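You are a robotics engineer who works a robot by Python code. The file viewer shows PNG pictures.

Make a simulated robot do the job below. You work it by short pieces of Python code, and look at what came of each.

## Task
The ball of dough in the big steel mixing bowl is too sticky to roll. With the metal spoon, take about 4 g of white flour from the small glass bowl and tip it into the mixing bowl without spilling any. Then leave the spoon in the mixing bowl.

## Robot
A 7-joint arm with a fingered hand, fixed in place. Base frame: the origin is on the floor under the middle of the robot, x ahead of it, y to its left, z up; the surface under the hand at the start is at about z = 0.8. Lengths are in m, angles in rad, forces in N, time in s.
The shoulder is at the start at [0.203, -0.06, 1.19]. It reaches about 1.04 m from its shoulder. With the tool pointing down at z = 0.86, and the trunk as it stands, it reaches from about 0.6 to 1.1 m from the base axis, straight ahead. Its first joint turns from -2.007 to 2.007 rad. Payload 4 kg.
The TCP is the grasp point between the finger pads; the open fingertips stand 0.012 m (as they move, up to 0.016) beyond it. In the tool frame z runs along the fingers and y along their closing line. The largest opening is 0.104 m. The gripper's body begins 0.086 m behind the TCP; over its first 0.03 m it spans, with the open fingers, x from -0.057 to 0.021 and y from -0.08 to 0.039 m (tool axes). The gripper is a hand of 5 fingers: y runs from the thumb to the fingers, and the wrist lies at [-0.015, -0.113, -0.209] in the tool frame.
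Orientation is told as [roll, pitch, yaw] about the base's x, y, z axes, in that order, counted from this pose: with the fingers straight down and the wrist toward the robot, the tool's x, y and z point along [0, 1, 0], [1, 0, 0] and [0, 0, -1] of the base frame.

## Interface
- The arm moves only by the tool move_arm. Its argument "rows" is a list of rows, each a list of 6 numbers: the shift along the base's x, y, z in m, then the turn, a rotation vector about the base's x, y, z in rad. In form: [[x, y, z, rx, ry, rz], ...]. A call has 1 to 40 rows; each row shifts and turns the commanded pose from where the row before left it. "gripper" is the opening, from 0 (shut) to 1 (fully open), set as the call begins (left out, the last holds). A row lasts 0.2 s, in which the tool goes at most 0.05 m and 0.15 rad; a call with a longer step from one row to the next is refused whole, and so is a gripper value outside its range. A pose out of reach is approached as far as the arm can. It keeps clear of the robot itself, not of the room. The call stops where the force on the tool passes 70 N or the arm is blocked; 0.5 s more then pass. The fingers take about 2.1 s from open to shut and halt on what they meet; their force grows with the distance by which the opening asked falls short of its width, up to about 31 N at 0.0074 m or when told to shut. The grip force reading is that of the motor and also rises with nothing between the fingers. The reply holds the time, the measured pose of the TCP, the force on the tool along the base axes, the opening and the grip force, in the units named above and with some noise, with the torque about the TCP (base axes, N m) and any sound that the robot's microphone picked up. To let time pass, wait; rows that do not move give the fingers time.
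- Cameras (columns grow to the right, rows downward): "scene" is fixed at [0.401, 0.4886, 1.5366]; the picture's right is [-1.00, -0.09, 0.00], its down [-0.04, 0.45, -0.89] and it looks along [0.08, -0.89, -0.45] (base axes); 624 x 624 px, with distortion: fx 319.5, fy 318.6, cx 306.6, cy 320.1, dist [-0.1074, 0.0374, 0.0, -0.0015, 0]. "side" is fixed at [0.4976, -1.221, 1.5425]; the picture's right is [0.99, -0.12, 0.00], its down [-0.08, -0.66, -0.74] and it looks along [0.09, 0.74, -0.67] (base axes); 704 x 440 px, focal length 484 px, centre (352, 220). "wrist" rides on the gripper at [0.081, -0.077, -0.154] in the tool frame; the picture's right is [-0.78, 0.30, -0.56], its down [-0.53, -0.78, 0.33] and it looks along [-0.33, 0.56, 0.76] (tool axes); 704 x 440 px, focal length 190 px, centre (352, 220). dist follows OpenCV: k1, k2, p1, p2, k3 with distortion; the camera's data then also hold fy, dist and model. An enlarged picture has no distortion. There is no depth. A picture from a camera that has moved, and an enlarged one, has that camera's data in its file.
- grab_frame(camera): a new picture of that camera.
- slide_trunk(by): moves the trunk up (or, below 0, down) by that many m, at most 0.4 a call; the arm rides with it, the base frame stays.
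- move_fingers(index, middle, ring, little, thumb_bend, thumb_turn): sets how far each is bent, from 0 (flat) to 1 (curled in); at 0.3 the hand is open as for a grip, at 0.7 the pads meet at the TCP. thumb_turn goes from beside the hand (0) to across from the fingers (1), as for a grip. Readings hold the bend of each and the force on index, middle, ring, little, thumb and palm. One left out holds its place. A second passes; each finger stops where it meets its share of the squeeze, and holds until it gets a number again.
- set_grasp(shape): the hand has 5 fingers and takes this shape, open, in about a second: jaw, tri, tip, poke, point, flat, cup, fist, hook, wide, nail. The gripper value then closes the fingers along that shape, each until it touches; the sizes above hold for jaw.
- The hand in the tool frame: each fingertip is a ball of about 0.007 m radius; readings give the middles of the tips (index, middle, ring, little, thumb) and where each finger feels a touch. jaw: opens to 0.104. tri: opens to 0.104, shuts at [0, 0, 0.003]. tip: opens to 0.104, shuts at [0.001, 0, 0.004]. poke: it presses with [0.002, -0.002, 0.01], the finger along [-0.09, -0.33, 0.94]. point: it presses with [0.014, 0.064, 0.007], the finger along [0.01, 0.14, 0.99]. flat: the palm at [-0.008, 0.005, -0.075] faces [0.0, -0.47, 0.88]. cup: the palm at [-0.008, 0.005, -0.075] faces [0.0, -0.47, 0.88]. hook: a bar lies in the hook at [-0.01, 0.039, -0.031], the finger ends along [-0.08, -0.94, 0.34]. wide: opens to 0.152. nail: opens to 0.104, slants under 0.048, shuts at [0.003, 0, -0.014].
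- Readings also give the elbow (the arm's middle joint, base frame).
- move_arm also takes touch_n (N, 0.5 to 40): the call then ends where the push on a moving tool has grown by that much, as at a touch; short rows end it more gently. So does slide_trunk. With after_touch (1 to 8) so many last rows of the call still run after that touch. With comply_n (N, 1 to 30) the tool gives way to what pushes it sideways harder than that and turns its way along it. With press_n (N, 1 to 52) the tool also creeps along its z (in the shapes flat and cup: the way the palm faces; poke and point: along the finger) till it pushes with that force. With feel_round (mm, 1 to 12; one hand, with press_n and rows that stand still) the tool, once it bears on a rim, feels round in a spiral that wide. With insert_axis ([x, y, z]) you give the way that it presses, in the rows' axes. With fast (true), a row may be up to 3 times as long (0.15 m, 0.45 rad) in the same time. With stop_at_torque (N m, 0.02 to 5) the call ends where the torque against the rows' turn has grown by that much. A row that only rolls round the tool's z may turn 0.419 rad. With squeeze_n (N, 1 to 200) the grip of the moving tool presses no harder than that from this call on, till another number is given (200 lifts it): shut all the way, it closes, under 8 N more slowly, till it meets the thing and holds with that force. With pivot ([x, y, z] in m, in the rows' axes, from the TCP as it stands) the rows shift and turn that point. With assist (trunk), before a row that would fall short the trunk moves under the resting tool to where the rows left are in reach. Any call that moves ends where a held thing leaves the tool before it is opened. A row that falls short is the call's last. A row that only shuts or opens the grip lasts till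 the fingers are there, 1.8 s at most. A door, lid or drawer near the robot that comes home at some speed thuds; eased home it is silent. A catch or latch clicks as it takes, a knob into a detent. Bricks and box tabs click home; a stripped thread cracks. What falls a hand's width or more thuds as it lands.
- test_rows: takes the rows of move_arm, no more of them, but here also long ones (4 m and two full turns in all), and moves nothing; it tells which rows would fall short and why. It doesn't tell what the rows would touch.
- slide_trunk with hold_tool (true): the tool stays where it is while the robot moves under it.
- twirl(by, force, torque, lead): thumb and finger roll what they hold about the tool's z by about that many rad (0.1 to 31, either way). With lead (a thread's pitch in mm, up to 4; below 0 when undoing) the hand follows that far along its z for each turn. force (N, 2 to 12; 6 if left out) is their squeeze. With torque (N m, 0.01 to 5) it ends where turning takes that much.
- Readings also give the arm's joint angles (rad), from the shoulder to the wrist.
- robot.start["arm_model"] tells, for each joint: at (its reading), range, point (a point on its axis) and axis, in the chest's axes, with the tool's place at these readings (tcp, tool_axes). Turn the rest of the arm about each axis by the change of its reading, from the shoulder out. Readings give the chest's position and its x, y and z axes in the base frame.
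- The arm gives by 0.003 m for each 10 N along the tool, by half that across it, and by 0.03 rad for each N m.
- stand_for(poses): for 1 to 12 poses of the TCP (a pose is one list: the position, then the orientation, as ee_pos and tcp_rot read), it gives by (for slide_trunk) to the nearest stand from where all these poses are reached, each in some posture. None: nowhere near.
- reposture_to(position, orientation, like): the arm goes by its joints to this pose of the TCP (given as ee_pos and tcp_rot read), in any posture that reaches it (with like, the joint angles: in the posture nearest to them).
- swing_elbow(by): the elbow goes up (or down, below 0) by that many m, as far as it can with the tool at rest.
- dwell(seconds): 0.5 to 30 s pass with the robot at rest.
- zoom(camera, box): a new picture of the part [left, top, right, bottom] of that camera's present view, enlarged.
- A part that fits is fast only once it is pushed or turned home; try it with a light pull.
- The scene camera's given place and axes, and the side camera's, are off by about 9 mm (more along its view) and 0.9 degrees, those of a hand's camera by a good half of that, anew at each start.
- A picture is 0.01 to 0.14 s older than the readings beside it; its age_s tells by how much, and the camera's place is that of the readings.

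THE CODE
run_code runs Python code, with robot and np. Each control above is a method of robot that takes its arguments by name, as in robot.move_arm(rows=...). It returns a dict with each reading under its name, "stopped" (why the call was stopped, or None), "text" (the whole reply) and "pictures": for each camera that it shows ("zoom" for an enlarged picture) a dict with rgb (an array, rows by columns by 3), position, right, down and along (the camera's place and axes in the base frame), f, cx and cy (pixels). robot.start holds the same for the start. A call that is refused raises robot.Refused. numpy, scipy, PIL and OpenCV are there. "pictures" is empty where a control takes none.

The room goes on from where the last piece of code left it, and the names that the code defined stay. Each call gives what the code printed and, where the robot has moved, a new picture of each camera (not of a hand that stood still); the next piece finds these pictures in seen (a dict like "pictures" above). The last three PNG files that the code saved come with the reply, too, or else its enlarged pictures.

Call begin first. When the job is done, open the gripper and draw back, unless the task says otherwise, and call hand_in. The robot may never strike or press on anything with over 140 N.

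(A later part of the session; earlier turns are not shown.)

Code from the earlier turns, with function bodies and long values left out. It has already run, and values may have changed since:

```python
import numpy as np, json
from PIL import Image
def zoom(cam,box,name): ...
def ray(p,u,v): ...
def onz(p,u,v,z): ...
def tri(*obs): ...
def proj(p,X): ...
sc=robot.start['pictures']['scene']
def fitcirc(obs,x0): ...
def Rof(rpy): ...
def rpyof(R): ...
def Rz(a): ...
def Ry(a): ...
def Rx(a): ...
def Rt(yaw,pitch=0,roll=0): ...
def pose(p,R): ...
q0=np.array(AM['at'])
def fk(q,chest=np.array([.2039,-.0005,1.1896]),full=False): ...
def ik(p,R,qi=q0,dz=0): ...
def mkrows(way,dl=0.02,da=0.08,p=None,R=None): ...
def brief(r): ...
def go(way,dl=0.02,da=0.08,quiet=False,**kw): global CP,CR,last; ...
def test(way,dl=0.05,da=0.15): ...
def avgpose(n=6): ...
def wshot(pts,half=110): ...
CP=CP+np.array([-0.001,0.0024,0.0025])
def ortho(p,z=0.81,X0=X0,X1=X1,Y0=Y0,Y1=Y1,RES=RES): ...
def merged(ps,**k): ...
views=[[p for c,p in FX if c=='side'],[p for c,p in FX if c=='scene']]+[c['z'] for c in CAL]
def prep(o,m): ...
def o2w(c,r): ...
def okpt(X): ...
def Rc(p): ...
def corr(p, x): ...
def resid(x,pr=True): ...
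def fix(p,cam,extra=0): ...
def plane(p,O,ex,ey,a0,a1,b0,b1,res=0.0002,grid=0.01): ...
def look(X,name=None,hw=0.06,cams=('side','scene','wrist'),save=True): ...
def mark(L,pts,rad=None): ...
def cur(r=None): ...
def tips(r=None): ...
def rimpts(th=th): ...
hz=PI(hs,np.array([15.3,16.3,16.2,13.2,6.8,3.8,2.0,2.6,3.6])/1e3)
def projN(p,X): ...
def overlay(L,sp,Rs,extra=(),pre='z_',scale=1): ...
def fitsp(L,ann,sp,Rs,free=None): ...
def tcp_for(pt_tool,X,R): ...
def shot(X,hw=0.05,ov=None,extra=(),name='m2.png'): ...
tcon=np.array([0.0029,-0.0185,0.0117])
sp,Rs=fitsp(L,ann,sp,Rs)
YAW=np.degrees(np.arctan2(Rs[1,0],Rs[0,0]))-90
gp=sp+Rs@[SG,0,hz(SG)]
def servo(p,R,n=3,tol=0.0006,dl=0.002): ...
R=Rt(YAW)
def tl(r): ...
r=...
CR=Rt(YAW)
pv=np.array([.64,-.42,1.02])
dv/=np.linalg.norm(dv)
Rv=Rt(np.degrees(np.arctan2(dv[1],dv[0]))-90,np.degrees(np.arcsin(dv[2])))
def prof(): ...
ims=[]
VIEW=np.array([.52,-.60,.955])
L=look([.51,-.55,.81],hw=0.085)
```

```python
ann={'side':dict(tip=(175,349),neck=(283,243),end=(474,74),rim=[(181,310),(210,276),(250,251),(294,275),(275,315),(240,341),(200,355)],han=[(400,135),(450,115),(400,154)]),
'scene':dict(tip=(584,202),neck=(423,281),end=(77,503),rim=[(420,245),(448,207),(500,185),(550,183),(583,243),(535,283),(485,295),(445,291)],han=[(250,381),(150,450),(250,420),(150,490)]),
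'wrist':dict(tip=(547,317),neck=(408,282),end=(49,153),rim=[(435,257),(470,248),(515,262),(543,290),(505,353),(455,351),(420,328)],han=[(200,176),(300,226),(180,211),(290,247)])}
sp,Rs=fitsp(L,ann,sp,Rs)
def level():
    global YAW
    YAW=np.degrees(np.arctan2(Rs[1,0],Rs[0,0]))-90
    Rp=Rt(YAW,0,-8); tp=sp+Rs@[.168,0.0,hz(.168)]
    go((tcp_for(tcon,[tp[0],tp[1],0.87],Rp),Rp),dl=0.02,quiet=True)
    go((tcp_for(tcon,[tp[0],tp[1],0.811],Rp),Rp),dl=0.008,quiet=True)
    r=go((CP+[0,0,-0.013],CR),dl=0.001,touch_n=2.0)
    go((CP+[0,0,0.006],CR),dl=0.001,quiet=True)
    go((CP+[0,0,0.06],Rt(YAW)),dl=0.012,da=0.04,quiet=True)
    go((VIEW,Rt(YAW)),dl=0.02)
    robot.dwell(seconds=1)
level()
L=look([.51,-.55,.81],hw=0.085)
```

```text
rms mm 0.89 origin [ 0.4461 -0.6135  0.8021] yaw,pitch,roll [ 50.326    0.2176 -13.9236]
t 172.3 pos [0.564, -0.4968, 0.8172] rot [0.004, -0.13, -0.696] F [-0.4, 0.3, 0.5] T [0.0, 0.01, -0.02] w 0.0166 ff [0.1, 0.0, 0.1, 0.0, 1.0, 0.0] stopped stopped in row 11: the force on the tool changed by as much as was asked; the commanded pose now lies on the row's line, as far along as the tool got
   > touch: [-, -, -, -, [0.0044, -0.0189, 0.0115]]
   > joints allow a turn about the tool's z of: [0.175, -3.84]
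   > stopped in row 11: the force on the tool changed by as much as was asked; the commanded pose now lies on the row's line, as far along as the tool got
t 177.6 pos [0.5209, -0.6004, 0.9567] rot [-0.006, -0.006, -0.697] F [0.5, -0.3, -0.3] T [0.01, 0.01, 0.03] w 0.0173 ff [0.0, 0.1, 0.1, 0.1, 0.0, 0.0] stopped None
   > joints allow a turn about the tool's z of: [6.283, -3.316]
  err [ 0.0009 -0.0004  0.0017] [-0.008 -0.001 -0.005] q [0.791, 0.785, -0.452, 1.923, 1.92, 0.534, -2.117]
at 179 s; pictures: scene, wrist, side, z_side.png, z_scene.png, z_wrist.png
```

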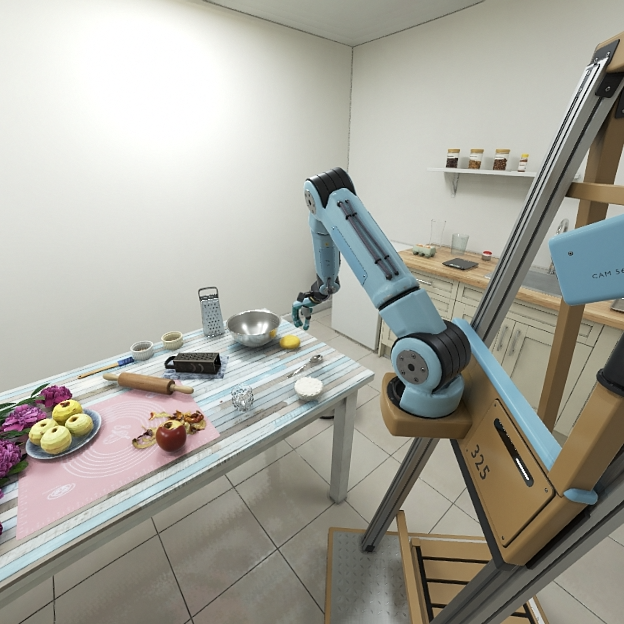

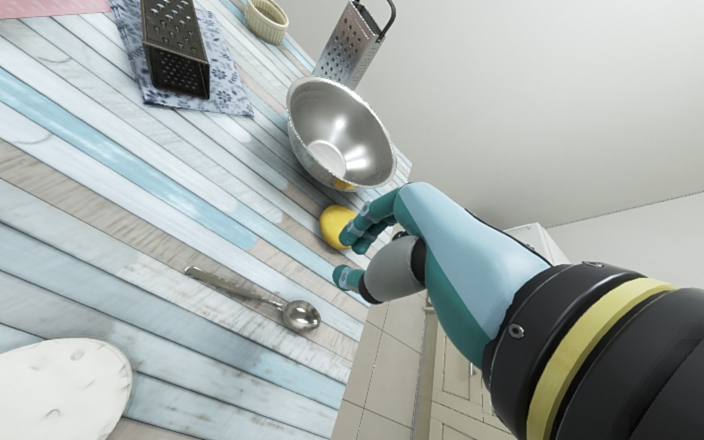

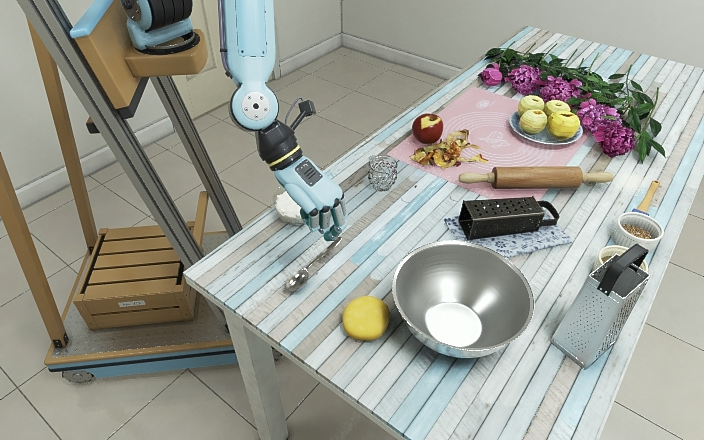

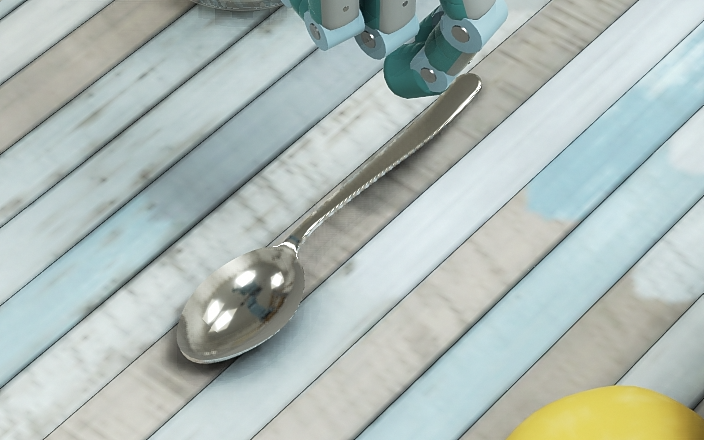

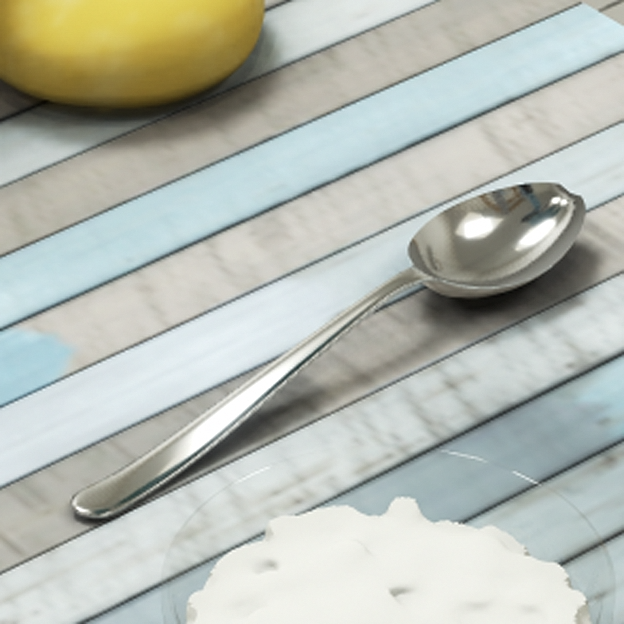

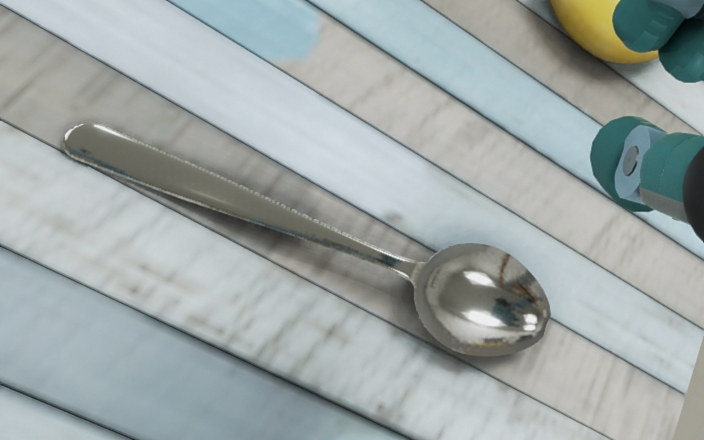

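```python
ann={'side':dict(tip=(183,352),neck=(291,246),end=(474,75),rim=[(184,308),(215,271),(260,248),(303,277),(283,322),(245,350),(208,363)],han=[(400,130),(450,121),(400,164)]),
'scene':dict(tip=(579,197),neck=(414,271),end=(72,506),rim=[(411,243),(445,210),(500,187),(550,182),(570,231),(522,270),(475,286),(440,282)],han=[(250,379),(150,452),(250,410),(150,487)]),
'wrist':dict(tip=(548,323),neck=(414,272),end=(64,138),rim=[(440,250),(475,243),(520,263),(545,295),(505,355),(460,352),(424,323)],han=[(200,166),(300,215),(180,199),(290,234)])}
sp,Rs=fitsp(L,ann,sp,Rs)
YAW=np.degrees(np.arctan2(Rs[1,0],Rs[0,0]))-90
SG=0.104
gp=sp+Rs@[SG,0,hz(SG)];print(gp)
R=Rt(YAW)
go((np.array([gp[0],gp[1],.87]),R),dl=0.015,quiet=True)
go((np.array([gp[0],gp[1],.829]),R),dl=0.006,quiet=True)
servo([gp[0],gp[1],.829],R)
go((CP+[0,0,-0.013],R),dl=0.002,quiet=True)
servo([gp[0],gp[1],.8128],R,n=4,tol=0.0005,dl=0.001)
r=go((CP,R));print((tips()-sp)@Rs, tips()[:,2])
r=robot.move_arm(rows=[[0]*6]*6,gripper=0,squeeze_n=5);last=r;tl(r)
r=robot.dwell(seconds=2);last=r;tl(r)
```

```text
rms mm 0.93 origin [ 0.4463 -0.6146  0.8023] yaw,pitch,roll [50.5536  0.5586 -0.4793]
[ 0.5124 -0.5341  0.8137]
t 182.5 pos [0.5127, -0.5335, 0.8294] rot [-0.008, -0.005, -0.689] F [0.2, 0.5, 0.0] T [0.0, 0.0, -0.02] w 0.0173 ff [0.0, 0.1, 0.0, 0.0, 0.0, 0.1] stopped None
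   > joints allow a turn about the tool's z of: [6.283, -3.491]
t 187.1 pos [0.5118, -0.5333, 0.8117] rot [-0.008, -0.003, -0.689] F [-0.4, -0.5, -0.3] T [0.02, 0.0, 0.0] w 0.0173 ff [0.1, 0.0, 0.0, 0.0, 0.1, 0.0] stopped None
   > joints allow a turn about the tool's z of: [6.283, -3.491]
t 187.4 pos [0.5119, -0.5332, 0.8122] rot [-0.008, -0.003, -0.689] F [-0.08, 0.13, -0.3] T [-0.01, 0.01, 0.04] w 0.0174 ff [0.0, 0.0, 0.1, 0.1, 0.0, 0.0] stopped None
   > joints allow a turn about the tool's z of: [6.283, -3.491]
  err [-0.0002  0.0001 -0.0013] [-0.008  0.003 -0.001] q [0.686, 1.075, -0.483, 2.032, 2.435, 0.771, -2.513]
[[ 0.113  -0.0148  0.0055]
 [ 0.0956 -0.0139  0.0068]
 [ 0.0791  0.0077  0.0655]
 [ 0.0672  0.0082  0.0723]
 [ 0.1045  0.0168  0.0084]] [0.8069 0.8083 0.867  0.8739 0.8096]
189.6 z 0.8135 F [0.03, -0.03, 0.08] ff [0.7, 0.0, 0.0] ['touch: [[0.0075, 0.0043, -0.0013], -, -, -, -]'] [ 0.0087  0.0037  0.0064  0.0025 -0.0037  0.0017] None
191.6 z 0.8135 F [-0.19, 0.02, 0.0] ff [0.7, 0.0, 0.1] ['touch: [[0.0075, 0.0043, -0.0015], -, -, -, -]'] [ 0.0087  0.0037  0.0064  0.0025 -0.0037  0.0017] None
at 192 s; pictures: scene, wrist, side
```

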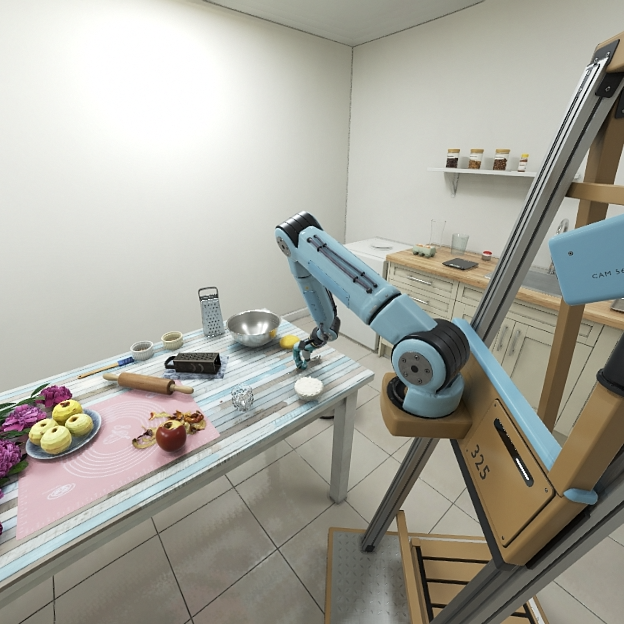

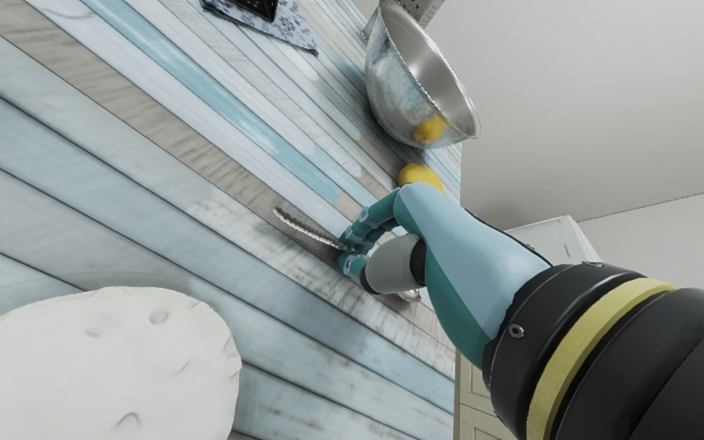

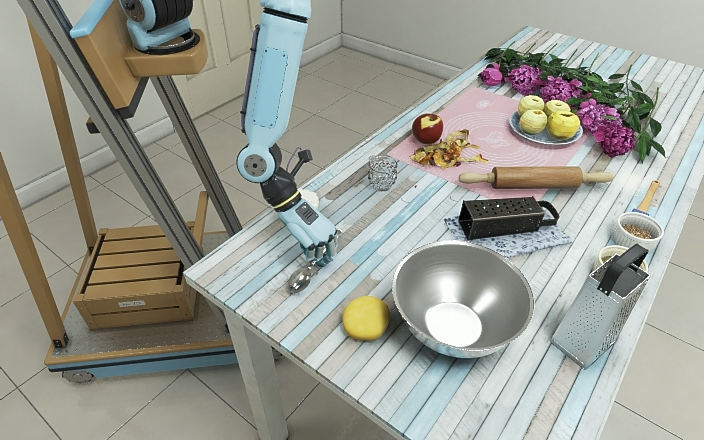

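```python
print(last['text'])
L=shot(gp+[-.01,-.01,0.005],hw=0.07)
```

```text
time: 191.6
ee_pos: [0.512, -0.533, 0.8135]
tcp_rot: [-0.008, -0.005, -0.689]
contact_force: [0.0, -0.8, 0.3]
mean force: [-0.19, 0.02, 0.0]
wrist_torque: [-0.03, 0.03, 0.0]
grip_width: 0.0041
grasp_force: 5.5
shape: tri
bend: [0.7, 0.71, 1.0, 1.0, 0.73, 1.0]
finger forces: [0.7, 0.0, 0.0, 0.0, 0.1, 0.0]
fingertips: [[0.0084, 0.0087, 0.0037], [-0.0091, 0.0064, 0.0025], [-0.0254, -0.0045, -0.0636], [-0.0372, -0.0059, -0.0693], [0.0013, -0.0037, 0.0017]]
touch: [[0.0075, 0.0043, -0.0015], -, -, -, -]
joint angles: [0.686, 1.075, -0.483, 2.032, 2.435, 0.771, -2.512]
elbow: [0.4924, -0.3184, 1.3596]
trunk travel left (down, up): [-0.726, 0.184]
chest position: [0.2028, -0.001, 1.1897]
chest axes: [[1.0, 0.0, -0.0008], [0.0, 1.0, 0.0011], [0.0008, -0.0011, 1.0]]
at 192 s; pictures: m2.png
```

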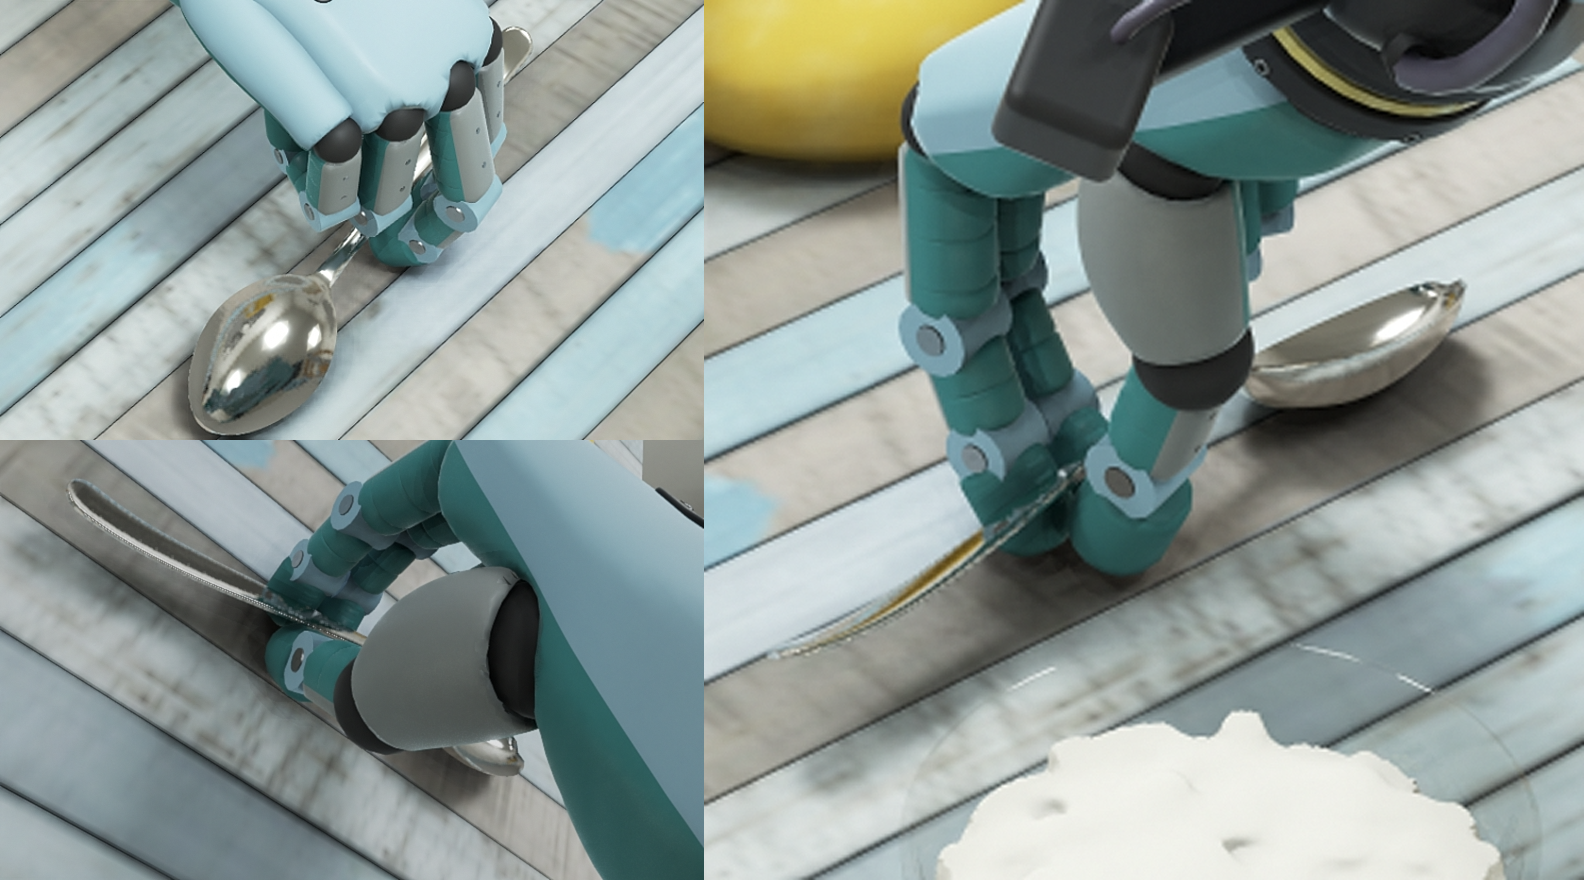

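```python
for g in (0.06,0.10,0.16):
    r=robot.move_arm(rows=[[0]*6]*3,gripper=g);last=r;tl(r)
go((CP+[0,0,0.03],CR),dl=0.004,quiet=True)
go((VIEW,Rt(YAW)),dl=0.02)
robot.dwell(seconds=1)
L=look([.51,-.55,.81],hw=0.085)
```

```text
192.4 z 0.8135 F [-0.16, 0.45, 0.14] ff [0.1, 0.0, 0.1] [] [ 0.0087  0.0035  0.0073  0.0026 -0.0059  0.0016] None
193.4 z 0.8135 F [-0.16, 0.05, -0.24] ff [0.0, 0.1, 0.1] [] [ 0.011   0.0034  0.0091  0.0027 -0.0076  0.0016] None
194.7 z 0.8135 F [-0.02, -0.19, 0.1] ff [0.0, 0.0, 0.0] [] [ 0.0147  0.0039  0.0147  0.0044 -0.0169  0.0027] None
t 198.7 pos [0.5204, -0.6018, 0.9549] rot [-0.006, -0.004, -0.687] F [-0.8, -0.8, 0.3] T [0.04, -0.02, 0.0] w 0.0165 ff [0.0, 0.0, 0.1, 0.0, 0.1, 0.0] stopped None
   > joints allow a turn about the tool's z of: [6.283, -3.316]
  err [ 0.0004 -0.0018 -0.0001] [-0.007  0.001  0.001] q [0.803, 0.785, -0.442, 1.918, 1.908, 0.534, -2.117]
at 200 s; pictures: scene, wrist, side, z_side.png, z_scene.png, z_wrist.png
```

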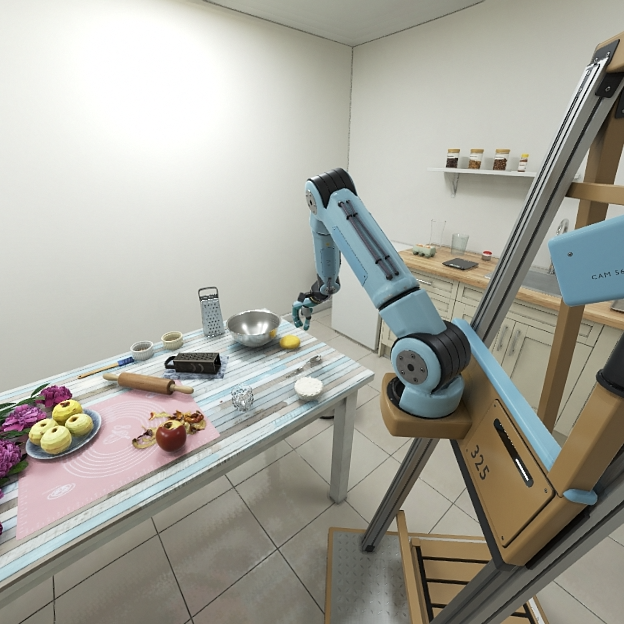

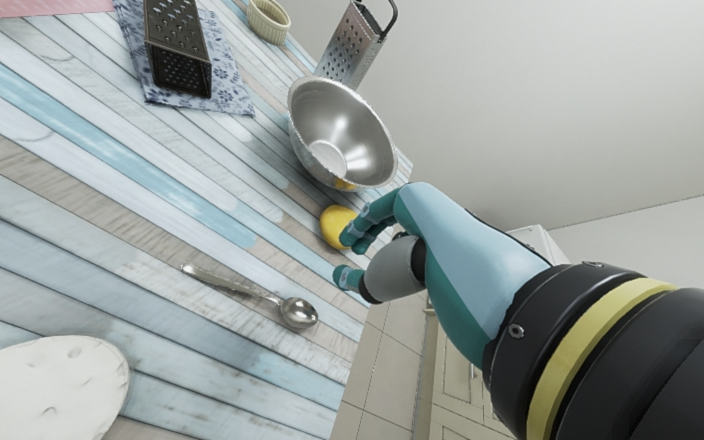

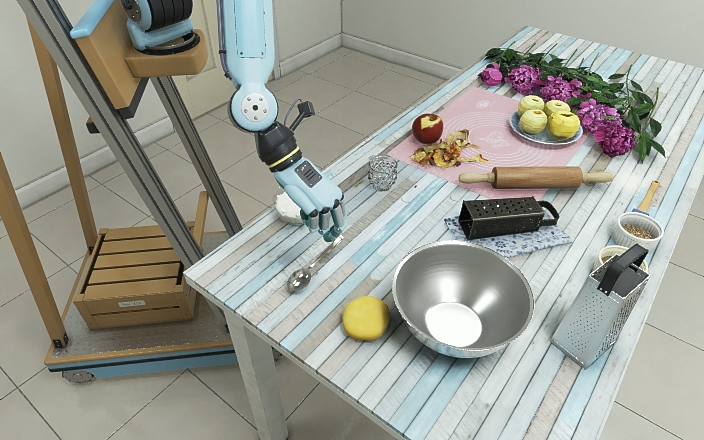

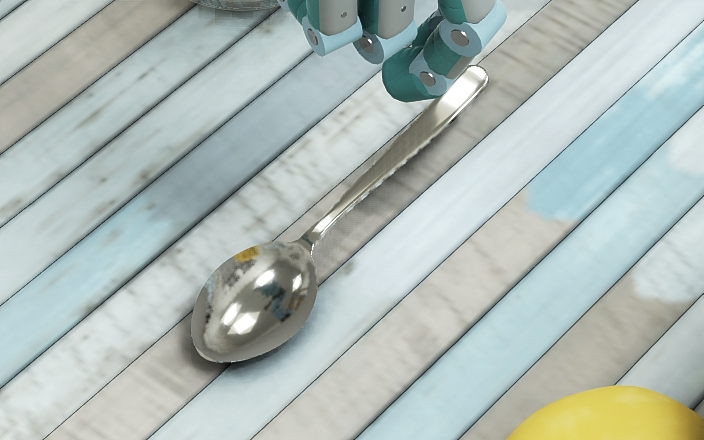

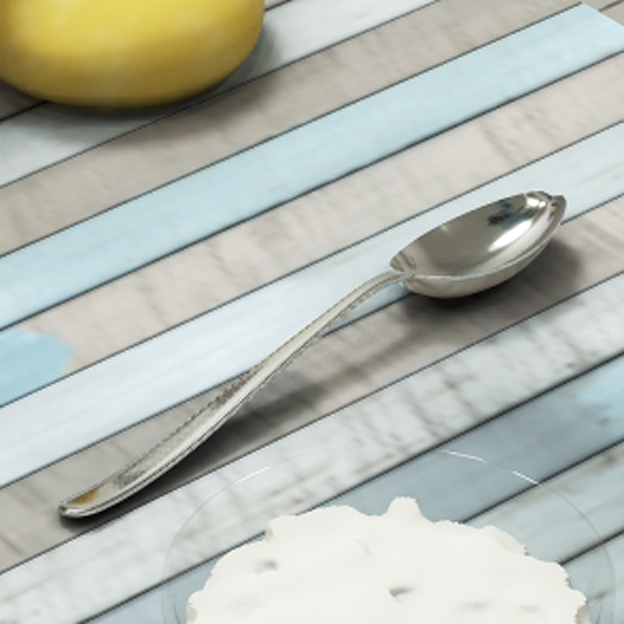

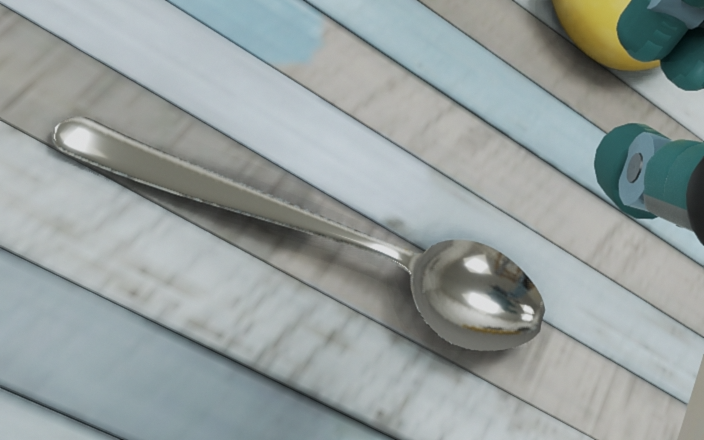

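```python
ann={'side':dict(tip=(203,354),neck=(307,242),end=(481,68),rim=[(193,316),(208,280),(240,251),(275,241),(317,283),(300,326),(268,352),(230,362)],han=[(400,140),(450,86),(400,172),(460,118)]),
'scene':dict(tip=(560,200),neck=(396,272),end=(61,510),rim=[(408,247),(450,222),(500,200),(538,191),(545,237),(500,265),(455,280),(425,280)],han=[(250,369),(150,437),(250,395),(150,475)]),
'wrist':dict(tip=(542,318),neck=(411,262),end=(54,133),rim=[(432,246),(465,240),(505,256),(535,288),(510,347),(465,348),(425,315)],han=[(200,166),(300,209),(180,196),(290,231)])}
sp,Rs=fitsp(L,ann,sp,Rs)
VS=[[fix(p,'side') for p in views[0]],[fix(p,'scene') for p in views[1]]]
eu=np.array([np.cos(np.radians(43)),np.sin(np.radians(43)),0]);ev=np.array([eu[1],-eu[0],0]);CO=np.array([.2375,-.5276,.8005])
pS=fix(robot.zoom(camera='side',box=[160,170,360,320])['pictures']['zoom'],'side');pC=fix(robot.zoom(camera='scene',box=[280,335,385,440])['pictures']['zoom'],'scene')
Image.fromarray(np.hstack([plane(p,CO,eu,-ev,-.03,.36,-.26,.06,res=0.0005,grid=0.02) for p in (pS,pC)])).save('m.png')
def RB(az,pitch=0,roll=0):
    # side grip: tool x to the spoon's tip (azimuth az), y down; pitch>0 lowers the tip; roll about the spoon's axis
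    a=np.radians(az);x=np.array([np.cos(a),np.sin(a),0]);y=np.array([0,0,-1.]);M=np.array([x,y,np.cross(x,y)]).T
    return M@Rz(np.radians(pitch))@Rx(np.radians(roll))
def bestik(p,R,dz=0):
    out=[]
    for qi in (q0,[1.2,1,0,2,0,-1,0],[1.2,1,0,2,-1.5,1,0],[1.2,1,0,2,0,1,1.5],[1.2,1,0,2,1.5,-1,-1.5],[1.2,1,0,2,1.5,1,1.5]):
        q,e1,e2=ik(p,R,np.array(qi,float),dz)
        if e1<.002 and e2<.01: out.append(q.round(2))
    return out
pg=CO+eu*.13-ev*.03
for nm,p,R in (('down',CO+eu*.13+[0,0,.012],Rt(53)),('edge',pg,RB(-47))):
    print(nm,p,robot.stand_for(poses=[pose(p,R)])['text']);[print('   ',q) for q in bestik(p,R)]
G=np.array([.476,-.3812,.8425]);B=np.array([.7475,-.721,.86])
for az in (-20,-47,-75,-100):
    ps=[pose(G-RB(az,pt)@[.125,0,0],RB(az,pt)) for pt in (0,25,50)]
    print('glass',az,robot.stand_for(poses=ps)['text'])
for az in (-47,-75,-100,-135):
    ps=[pose(B-RB(az,pt)@[.125,0,0],RB(az,pt)) for pt in (0,40,80)]
    print('steel',az,robot.stand_for(poses=ps)['text'])
```

```text
rms mm 0.99 origin [ 0.4475 -0.6106  0.8011] yaw,pitch,roll [50.2582 -0.192  14.5881]
down [ 0.3326 -0.4389  0.8125] by: 0.0
    [ 1.55  1.01  0.16  1.96  0.48  0.71 -2.81]
    [ 0.88  1.17 -0.67  1.96 -1.94 -1.24 -0.21]
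    [ 1.95  1.17  0.66  1.96 -0.31  0.67 -2.12]
    [ 1.02  1.09 -0.49  1.96  1.08  1.09  3.  ]
    [ 1.59  1.02  0.21  1.96  0.41  0.69 -2.75]
    [ 0.97  1.12 -0.55  1.96  1.13  1.14  2.97]
code37:22: UserWarning: Gimbal lock detected. Setting third angle to zero since it is not possible to uniquely determine all angles.
  print(nm,p,robot.stand_for(poses=[pose(p,R)])['text']);[print('   ',q) for q in bestik(p,R)]
edge [ 0.3121 -0.417   0.8005] by: 0.0
    [ 1.39  1.3  -0.35  1.79  0.99  1.23 -0.16]
    [1.88 1.28 0.23 1.79 0.39 0.89 0.3 ]
    [1.95 1.3  0.32 1.79 0.26 0.87 0.4 ]
    [1.95 1.3  0.32 1.79 0.26 0.87 0.4 ]
    [ 1.65  1.25 -0.03  1.79  0.7   1.02  0.05]
code37:25: UserWarning: Gimbal lock detected. Setting third angle to zero since it is not possible to uniquely determine all angles.
  ps=[pose(G-RB(az,pt)@[.125,0,0],RB(az,pt)) for pt in (0,25,50)]
glass -20 by: 0.0
glass -47 by: 0.0
glass -75 by: 0.0
glass -100 by: 0.1
code37:28: UserWarning: Gimbal lock detected. Setting third angle to zero since it is not possible to uniquely determine all angles.
  ps=[pose(B-RB(az,pt)@[.125,0,0],RB(az,pt)) for pt in (0,40,80)]
steel -47 by: None
steel -75 by: None
steel -100 by: None
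steel -135 by: -0.2
at 200 s; pictures: scene, wrist, side, m.png
```

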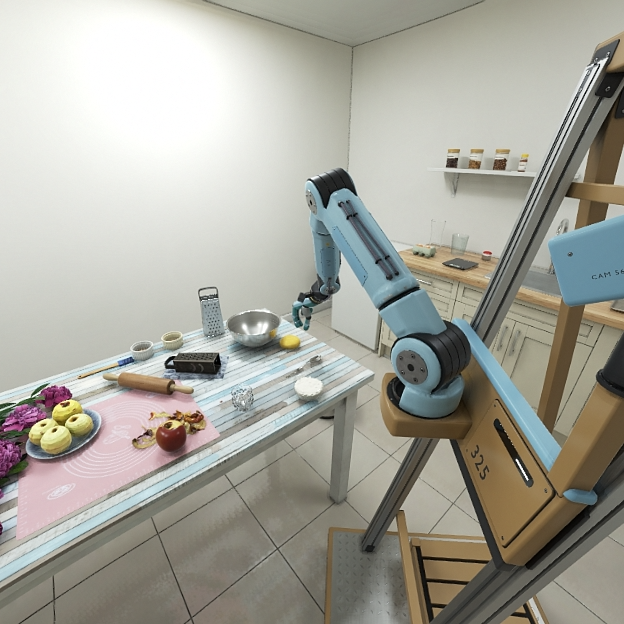

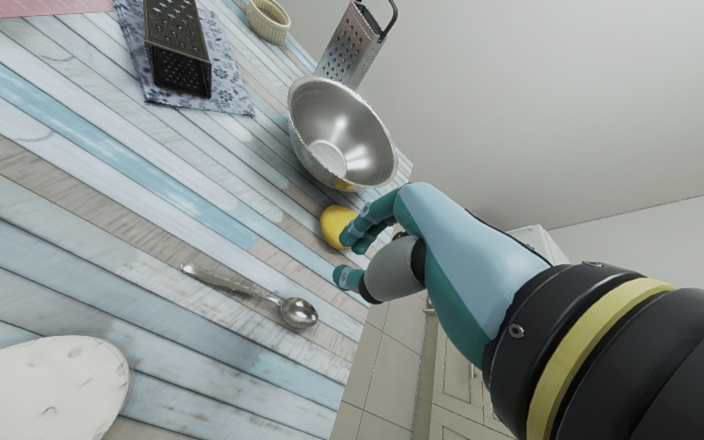

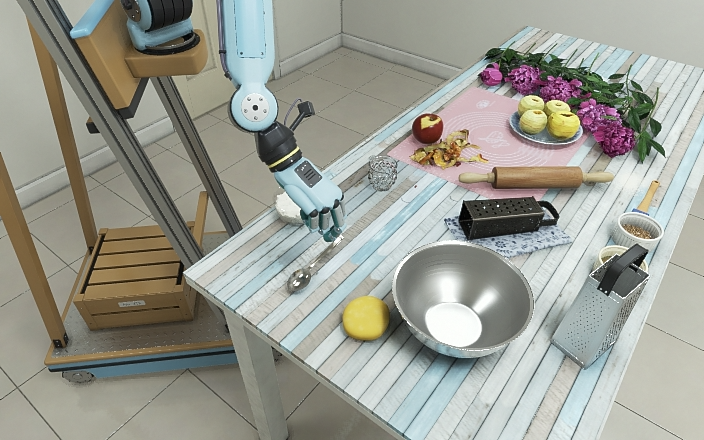

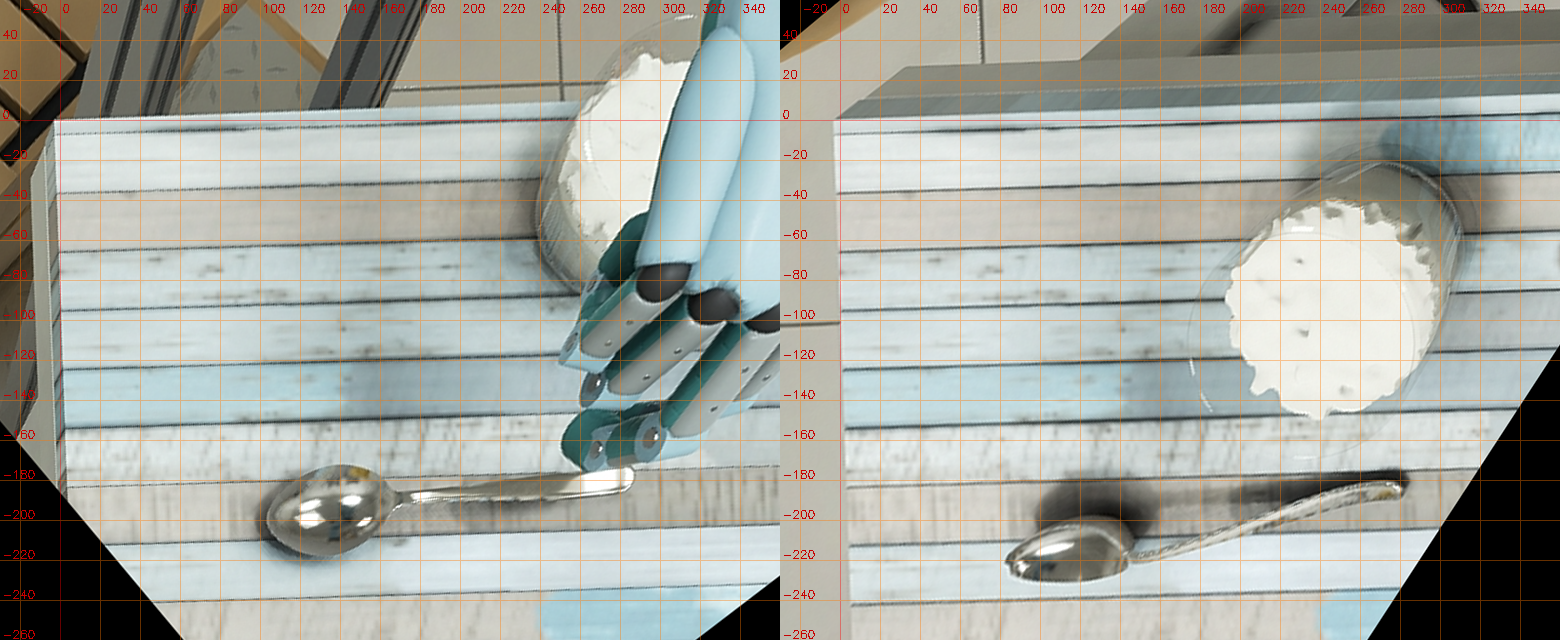

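```python
import warnings;warnings.filterwarnings('ignore')
eu=np.array([1,1,0])/2**.5;ev=np.array([1,-1,0])/2**.5;CO=np.array([.2353,-.5296,.8005])
q=np.array([1.6,1.25,0,1.79,.7,1.0,0.05])
def trace(lst,q,dz=0):
    for nm,p,R in lst:
        q,e1,e2=ik(p,R,q,dz); print(nm,p.round(3),q.round(2),round(e1,3),round(e2,3),robot.stand_for(poses=[pose(p,R)])['text'])
    return q
lst=[]
for pt in (0,25,50,10): lst.append((f'glass-60 {pt}',G-RB(-60,pt)@[.125,0,0],RB(-60,pt)))
Bn=np.array([.73,-.705,.87])
for az,pt,c in ((-80,0,[.55,-.48,.93]),(-100,0,[.63,-.58,.93]),(-120,0,Bn+[0,0,.06]),(-120,30,Bn),(-120,60,Bn),(-120,80,Bn),(-140,80,Bn),(-140,45,Bn-[0,0,.05])):
    lst.append((f'{az} {pt}',np.array(c)-RB(az,pt)@[.125,0,0],RB(az,pt)))
q=trace(lst,q)
```

```text
glass-60 0 [ 0.414 -0.273  0.842] [ 1.68  1.18  0.17  2.35  1.33  0.63 -0.41] 0.0 0.0 by: 0.0
glass-60 25 [ 0.419 -0.283  0.895] [ 1.39  1.01 -0.03  2.29  1.    0.92  0.35] 0.0 0.0 by: 0.0
glass-60 50 [ 0.436 -0.312  0.938] [ 1.24  0.98 -0.14  2.12  0.8   1.29  0.93] 0.0 0.0 by: 0.0
glass-60 10 [ 0.414 -0.275  0.864] [ 1.43  1.09 -0.04  2.34  1.27  0.85 -0.14] 0.0 0.0 by: 0.0
-80 0 [ 0.528 -0.357  0.93 ] [ 1.31  0.91  0.1   2.39  1.85  0.88 -0.21] 0.0 0.0 by: 0.0
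-100 0 [ 0.652 -0.457  0.93 ] [ 1.12  0.93  0.19  2.16  2.36  0.78 -0.08] 0.0 0.0 by: 0.0
-120 0 [ 0.792 -0.597  0.93 ] [0.89 1.06 0.14 1.63 2.78 0.46 0.05] 0.0 0.0 by: 0.0
-120 30 [ 0.784 -0.611  0.932] [ 1.48  1.38  0.93  1.53  2.51  0.09 -0.01] 0.0 0.0 by: 0.0
-120 60 [ 0.761 -0.651  0.978] [ 1.69  1.71  1.39  1.37  2.69 -0.35 -0.17] 0.0 0.0 by: -0.1
-120 80 [ 0.741 -0.686  0.993] [ 1.7   1.85  1.57  1.2   2.85 -0.59 -0.16] 0.0 0.0 by: -0.2
-140 80 [ 0.747 -0.691  0.993] [ 1.73  1.83  1.49  1.45  2.86 -0.02 -0.12] 0.0 0.0 by: -0.1
-140 45 [ 0.798 -0.648  0.908] [ 1.41  1.47  0.92  1.45  2.86  0.33 -0.01] 0.0 0.0 by: -0.1
at 200 s; pictures: scene, wrist, side
```

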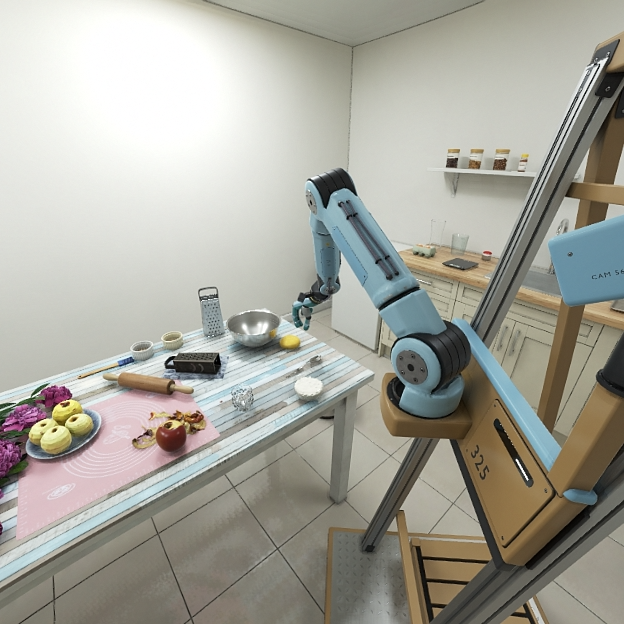

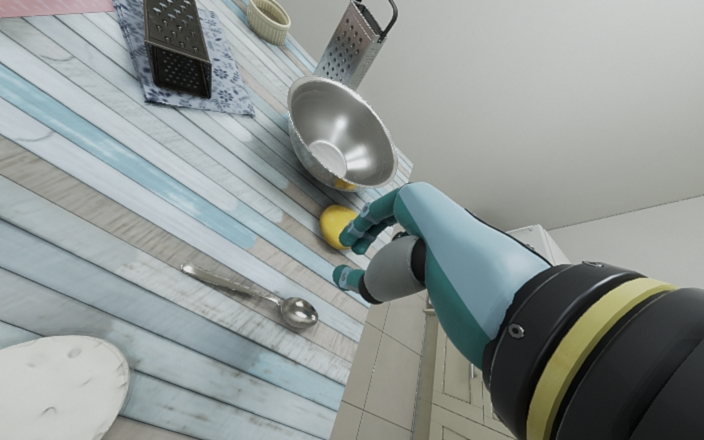

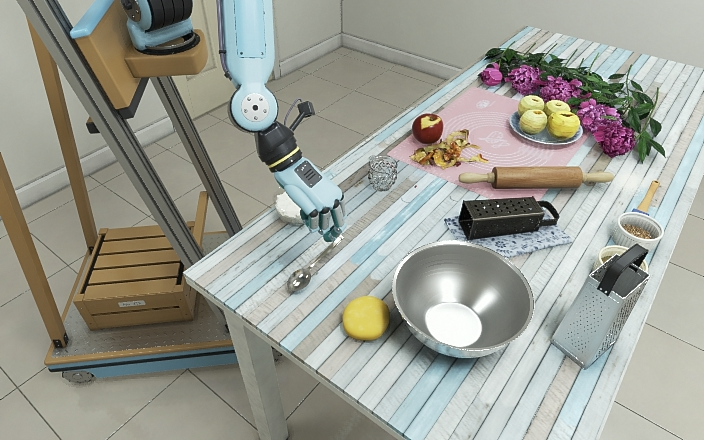

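```python
level()
L=look([.51,-.55,.81],hw=0.085)
```

```text
t 206.4 pos [0.5667, -0.4961, 0.8175] rot [-0.001, -0.141, -0.695] F [0.4, 0.1, 0.8] T [-0.03, 0.01, -0.01] w 0.0168 ff [0.0, 0.0, 0.0, 0.0, 1.1, 0.1] stopped stopped in row 11: the force on the tool changed by as much as was asked; the commanded pose now lies on the row's line, as far along as the tool got
   > touch: [-, -, -, -, [0.0042, -0.0193, 0.0119]]
   > joints allow a turn about the tool's z of: [0.175, -3.84]
   > stopped in row 11: the force on the tool changed by as much as was asked; the commanded pose now lies on the row's line, as far along as the tool got
t 211.4 pos [0.52, -0.5998, 0.9555] rot [-0.003, -0.005, -0.695] F [-0.4, 0.0, 0.0] T [0.0, -0.01, 0.03] w 0.0166 ff [0.0, 0.0, 0.0, 0.0, 0.0, 0.1] stopped None
   > joints allow a turn about the tool's z of: [6.283, -3.316]
  err [0.     0.0002 0.0005] [-0.006 -0.002 -0.001] q [0.738, 0.813, -0.529, 1.923, 1.925, 0.592, -2.089]
at 212 s; pictures: scene, wrist, side, z_side.png, z_scene.png, z_wrist.png
```

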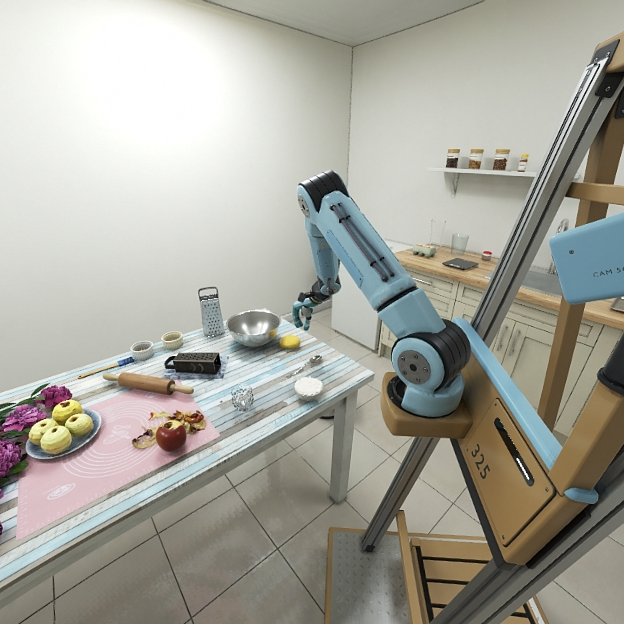

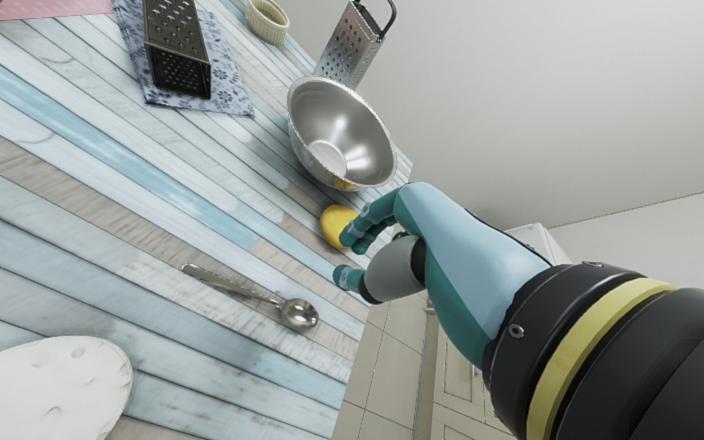

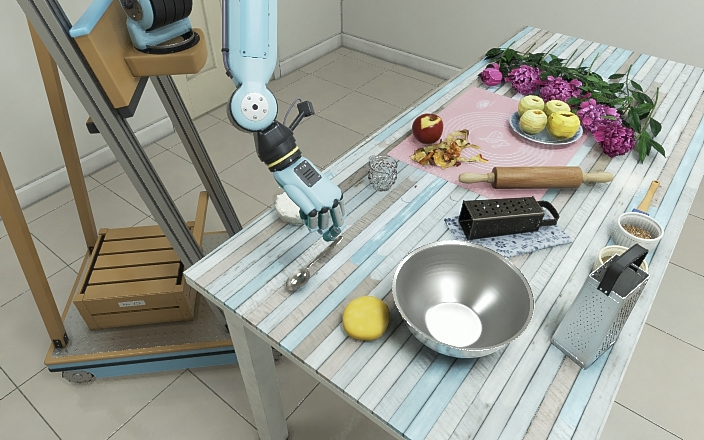

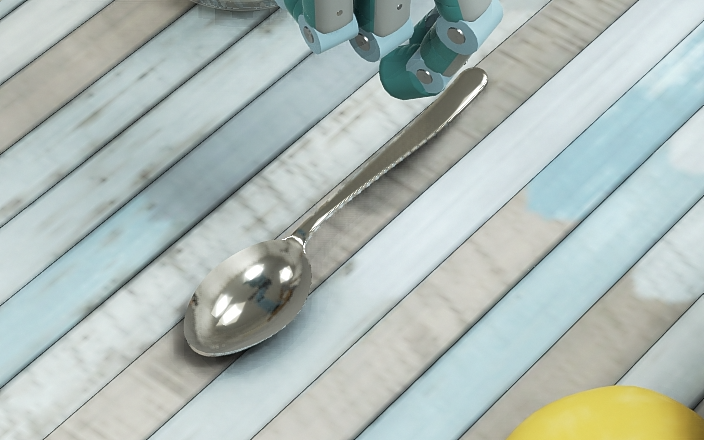

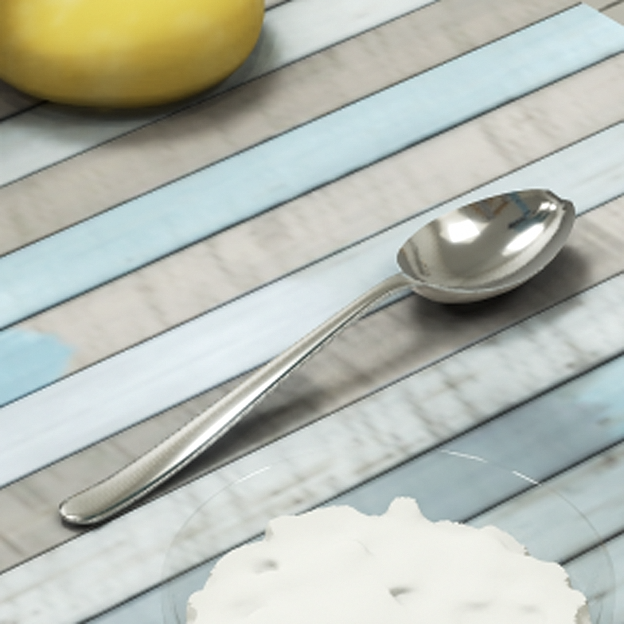

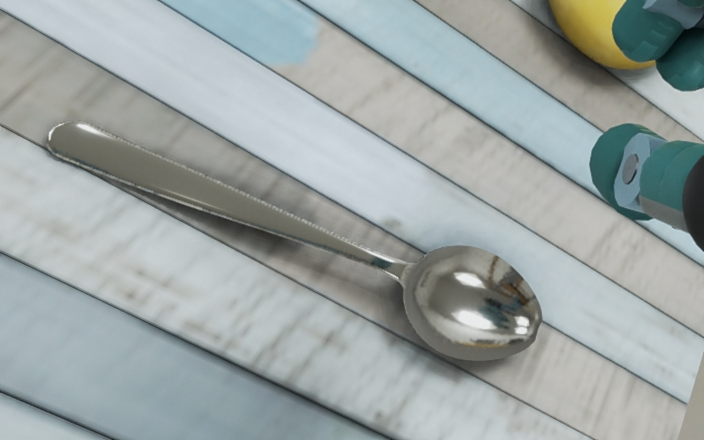

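```python
ann={'side':dict(tip=(189,345),neck=(297,239),end=(481,70),rim=[(190,302),(221,265),(266,241),(310,270),(290,315),(252,343),(214,356)],han=[(400,131),(455,116),(400,165)]),
'scene':dict(tip=(568,204),neck=(402,278),end=(61,510),rim=[(399,251),(433,217),(488,194),(538,189),(559,238),(511,277),(464,292),(428,288)],han=[(250,376),(150,449),(250,405),(150,483)]),
'wrist':dict(tip=(538,325),neck=(404,275),end=(48,136),rim=[(430,253),(465,246),(510,265),(535,297),(495,359),(450,356),(414,327)],han=[(200,172),(300,222),(180,203),(290,240)])}
sp,Rs=fitsp(L,ann,sp,Rs)
YAW=np.degrees(np.arctan2(Rs[1,0],Rs[0,0]))-90
SG=0.124
gp=sp+Rs@[SG,0,hz(SG)];print(gp)
R=Rt(YAW)
go((np.array([gp[0],gp[1],.87]),R),dl=0.015,quiet=True)
go((np.array([gp[0],gp[1],.827]),R),dl=0.006,quiet=True)
servo([gp[0],gp[1],.827],R)
go((CP+[0,0,-0.011],R),dl=0.002,quiet=True)
servo([gp[0],gp[1],.8138],R,n=2,tol=0.0007,dl=0.001)
piv0=sp+Rs@[.03,0,0]
def uv(X): return np.array([(X-CO)@eu,(X-CO)@ev])
print('pivot',uv(piv0),'glass',uv(G))
def dragpose(piv,yaw,z):
    R=Rt(yaw);p=piv+R@[SG-.03,0,0];p[2]=z;return p,R
piv1=piv0-eu*0.018+ev*0.004
way=[dragpose(piv1,y,CP[2]) for y in np.linspace(YAW,45,8)]+[dragpose(piv1-ev*0.11,45,CP[2])]
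print([uv(w[0]).round(3) for w in way])
test(way)
r=robot.move_arm(rows=[[0]*6]*4,gripper=0.07,squeeze_n=3);last=r;tl(r);print(r['grip_width'])
```

```text
rms mm 1.03 origin [ 0.448  -0.6104  0.8019] yaw,pitch,roll [50.529   0.2068 -0.4193]
[ 0.5268 -0.5146  0.8094]
t 218.9 pos [0.5286, -0.5144, 0.8266] rot [-0.003, -0.005, -0.685] F [-0.4, -0.3, -0.6] T [0.01, 0.01, 0.01] w 0.0166 ff [0.1, 0.0, 0.0, 0.0, 0.0, 0.0] stopped None
   > joints allow a turn about the tool's z of: [6.283, -3.665]
t 221.7 pos [0.5264, -0.5137, 0.8143] rot [-0.003, -0.004, -0.685] F [0.3, -0.6, -0.6] T [0.01, -0.01, -0.02] w 0.0166 ff [0.0, 0.0, 0.0, 0.0, 0.1, 0.0] stopped None
   > joints allow a turn about the tool's z of: [6.283, -3.665]
pivot [0.1232 0.2046] glass [0.2751 0.0653]
[array([0.199, 0.2  ]), array([0.195, 0.18 ]), array([0.187, 0.162]), array([0.175, 0.146]), array([0.161, 0.133]), array([0.144, 0.123]), array([0.125, 0.117]), array([0.105, 0.115]), array([0.105, 0.005])]
every row is in reach
fingertips at the last pose, as now bent (base frame): [[0.318, -0.441, 0.81], [0.33, -0.453, 0.81], [0.325, -0.48, 0.87], [0.332, -0.489, 0.876], [0.301, -0.469, 0.811]]
223.3 z 0.8144 F [-0.33, -0.05, 0.33] ff [0.4, 0.0, 0.4] ['touch: [[0.0091, 0.0058, 0.0055], -, -, -, [-0.0009, -0.0057, 0.006]]'] [ 0.0117  0.0031  0.0103  0.0043 -0.0121  0.0031] None
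0.0083
at 223 s; pictures: scene, wrist, side
```

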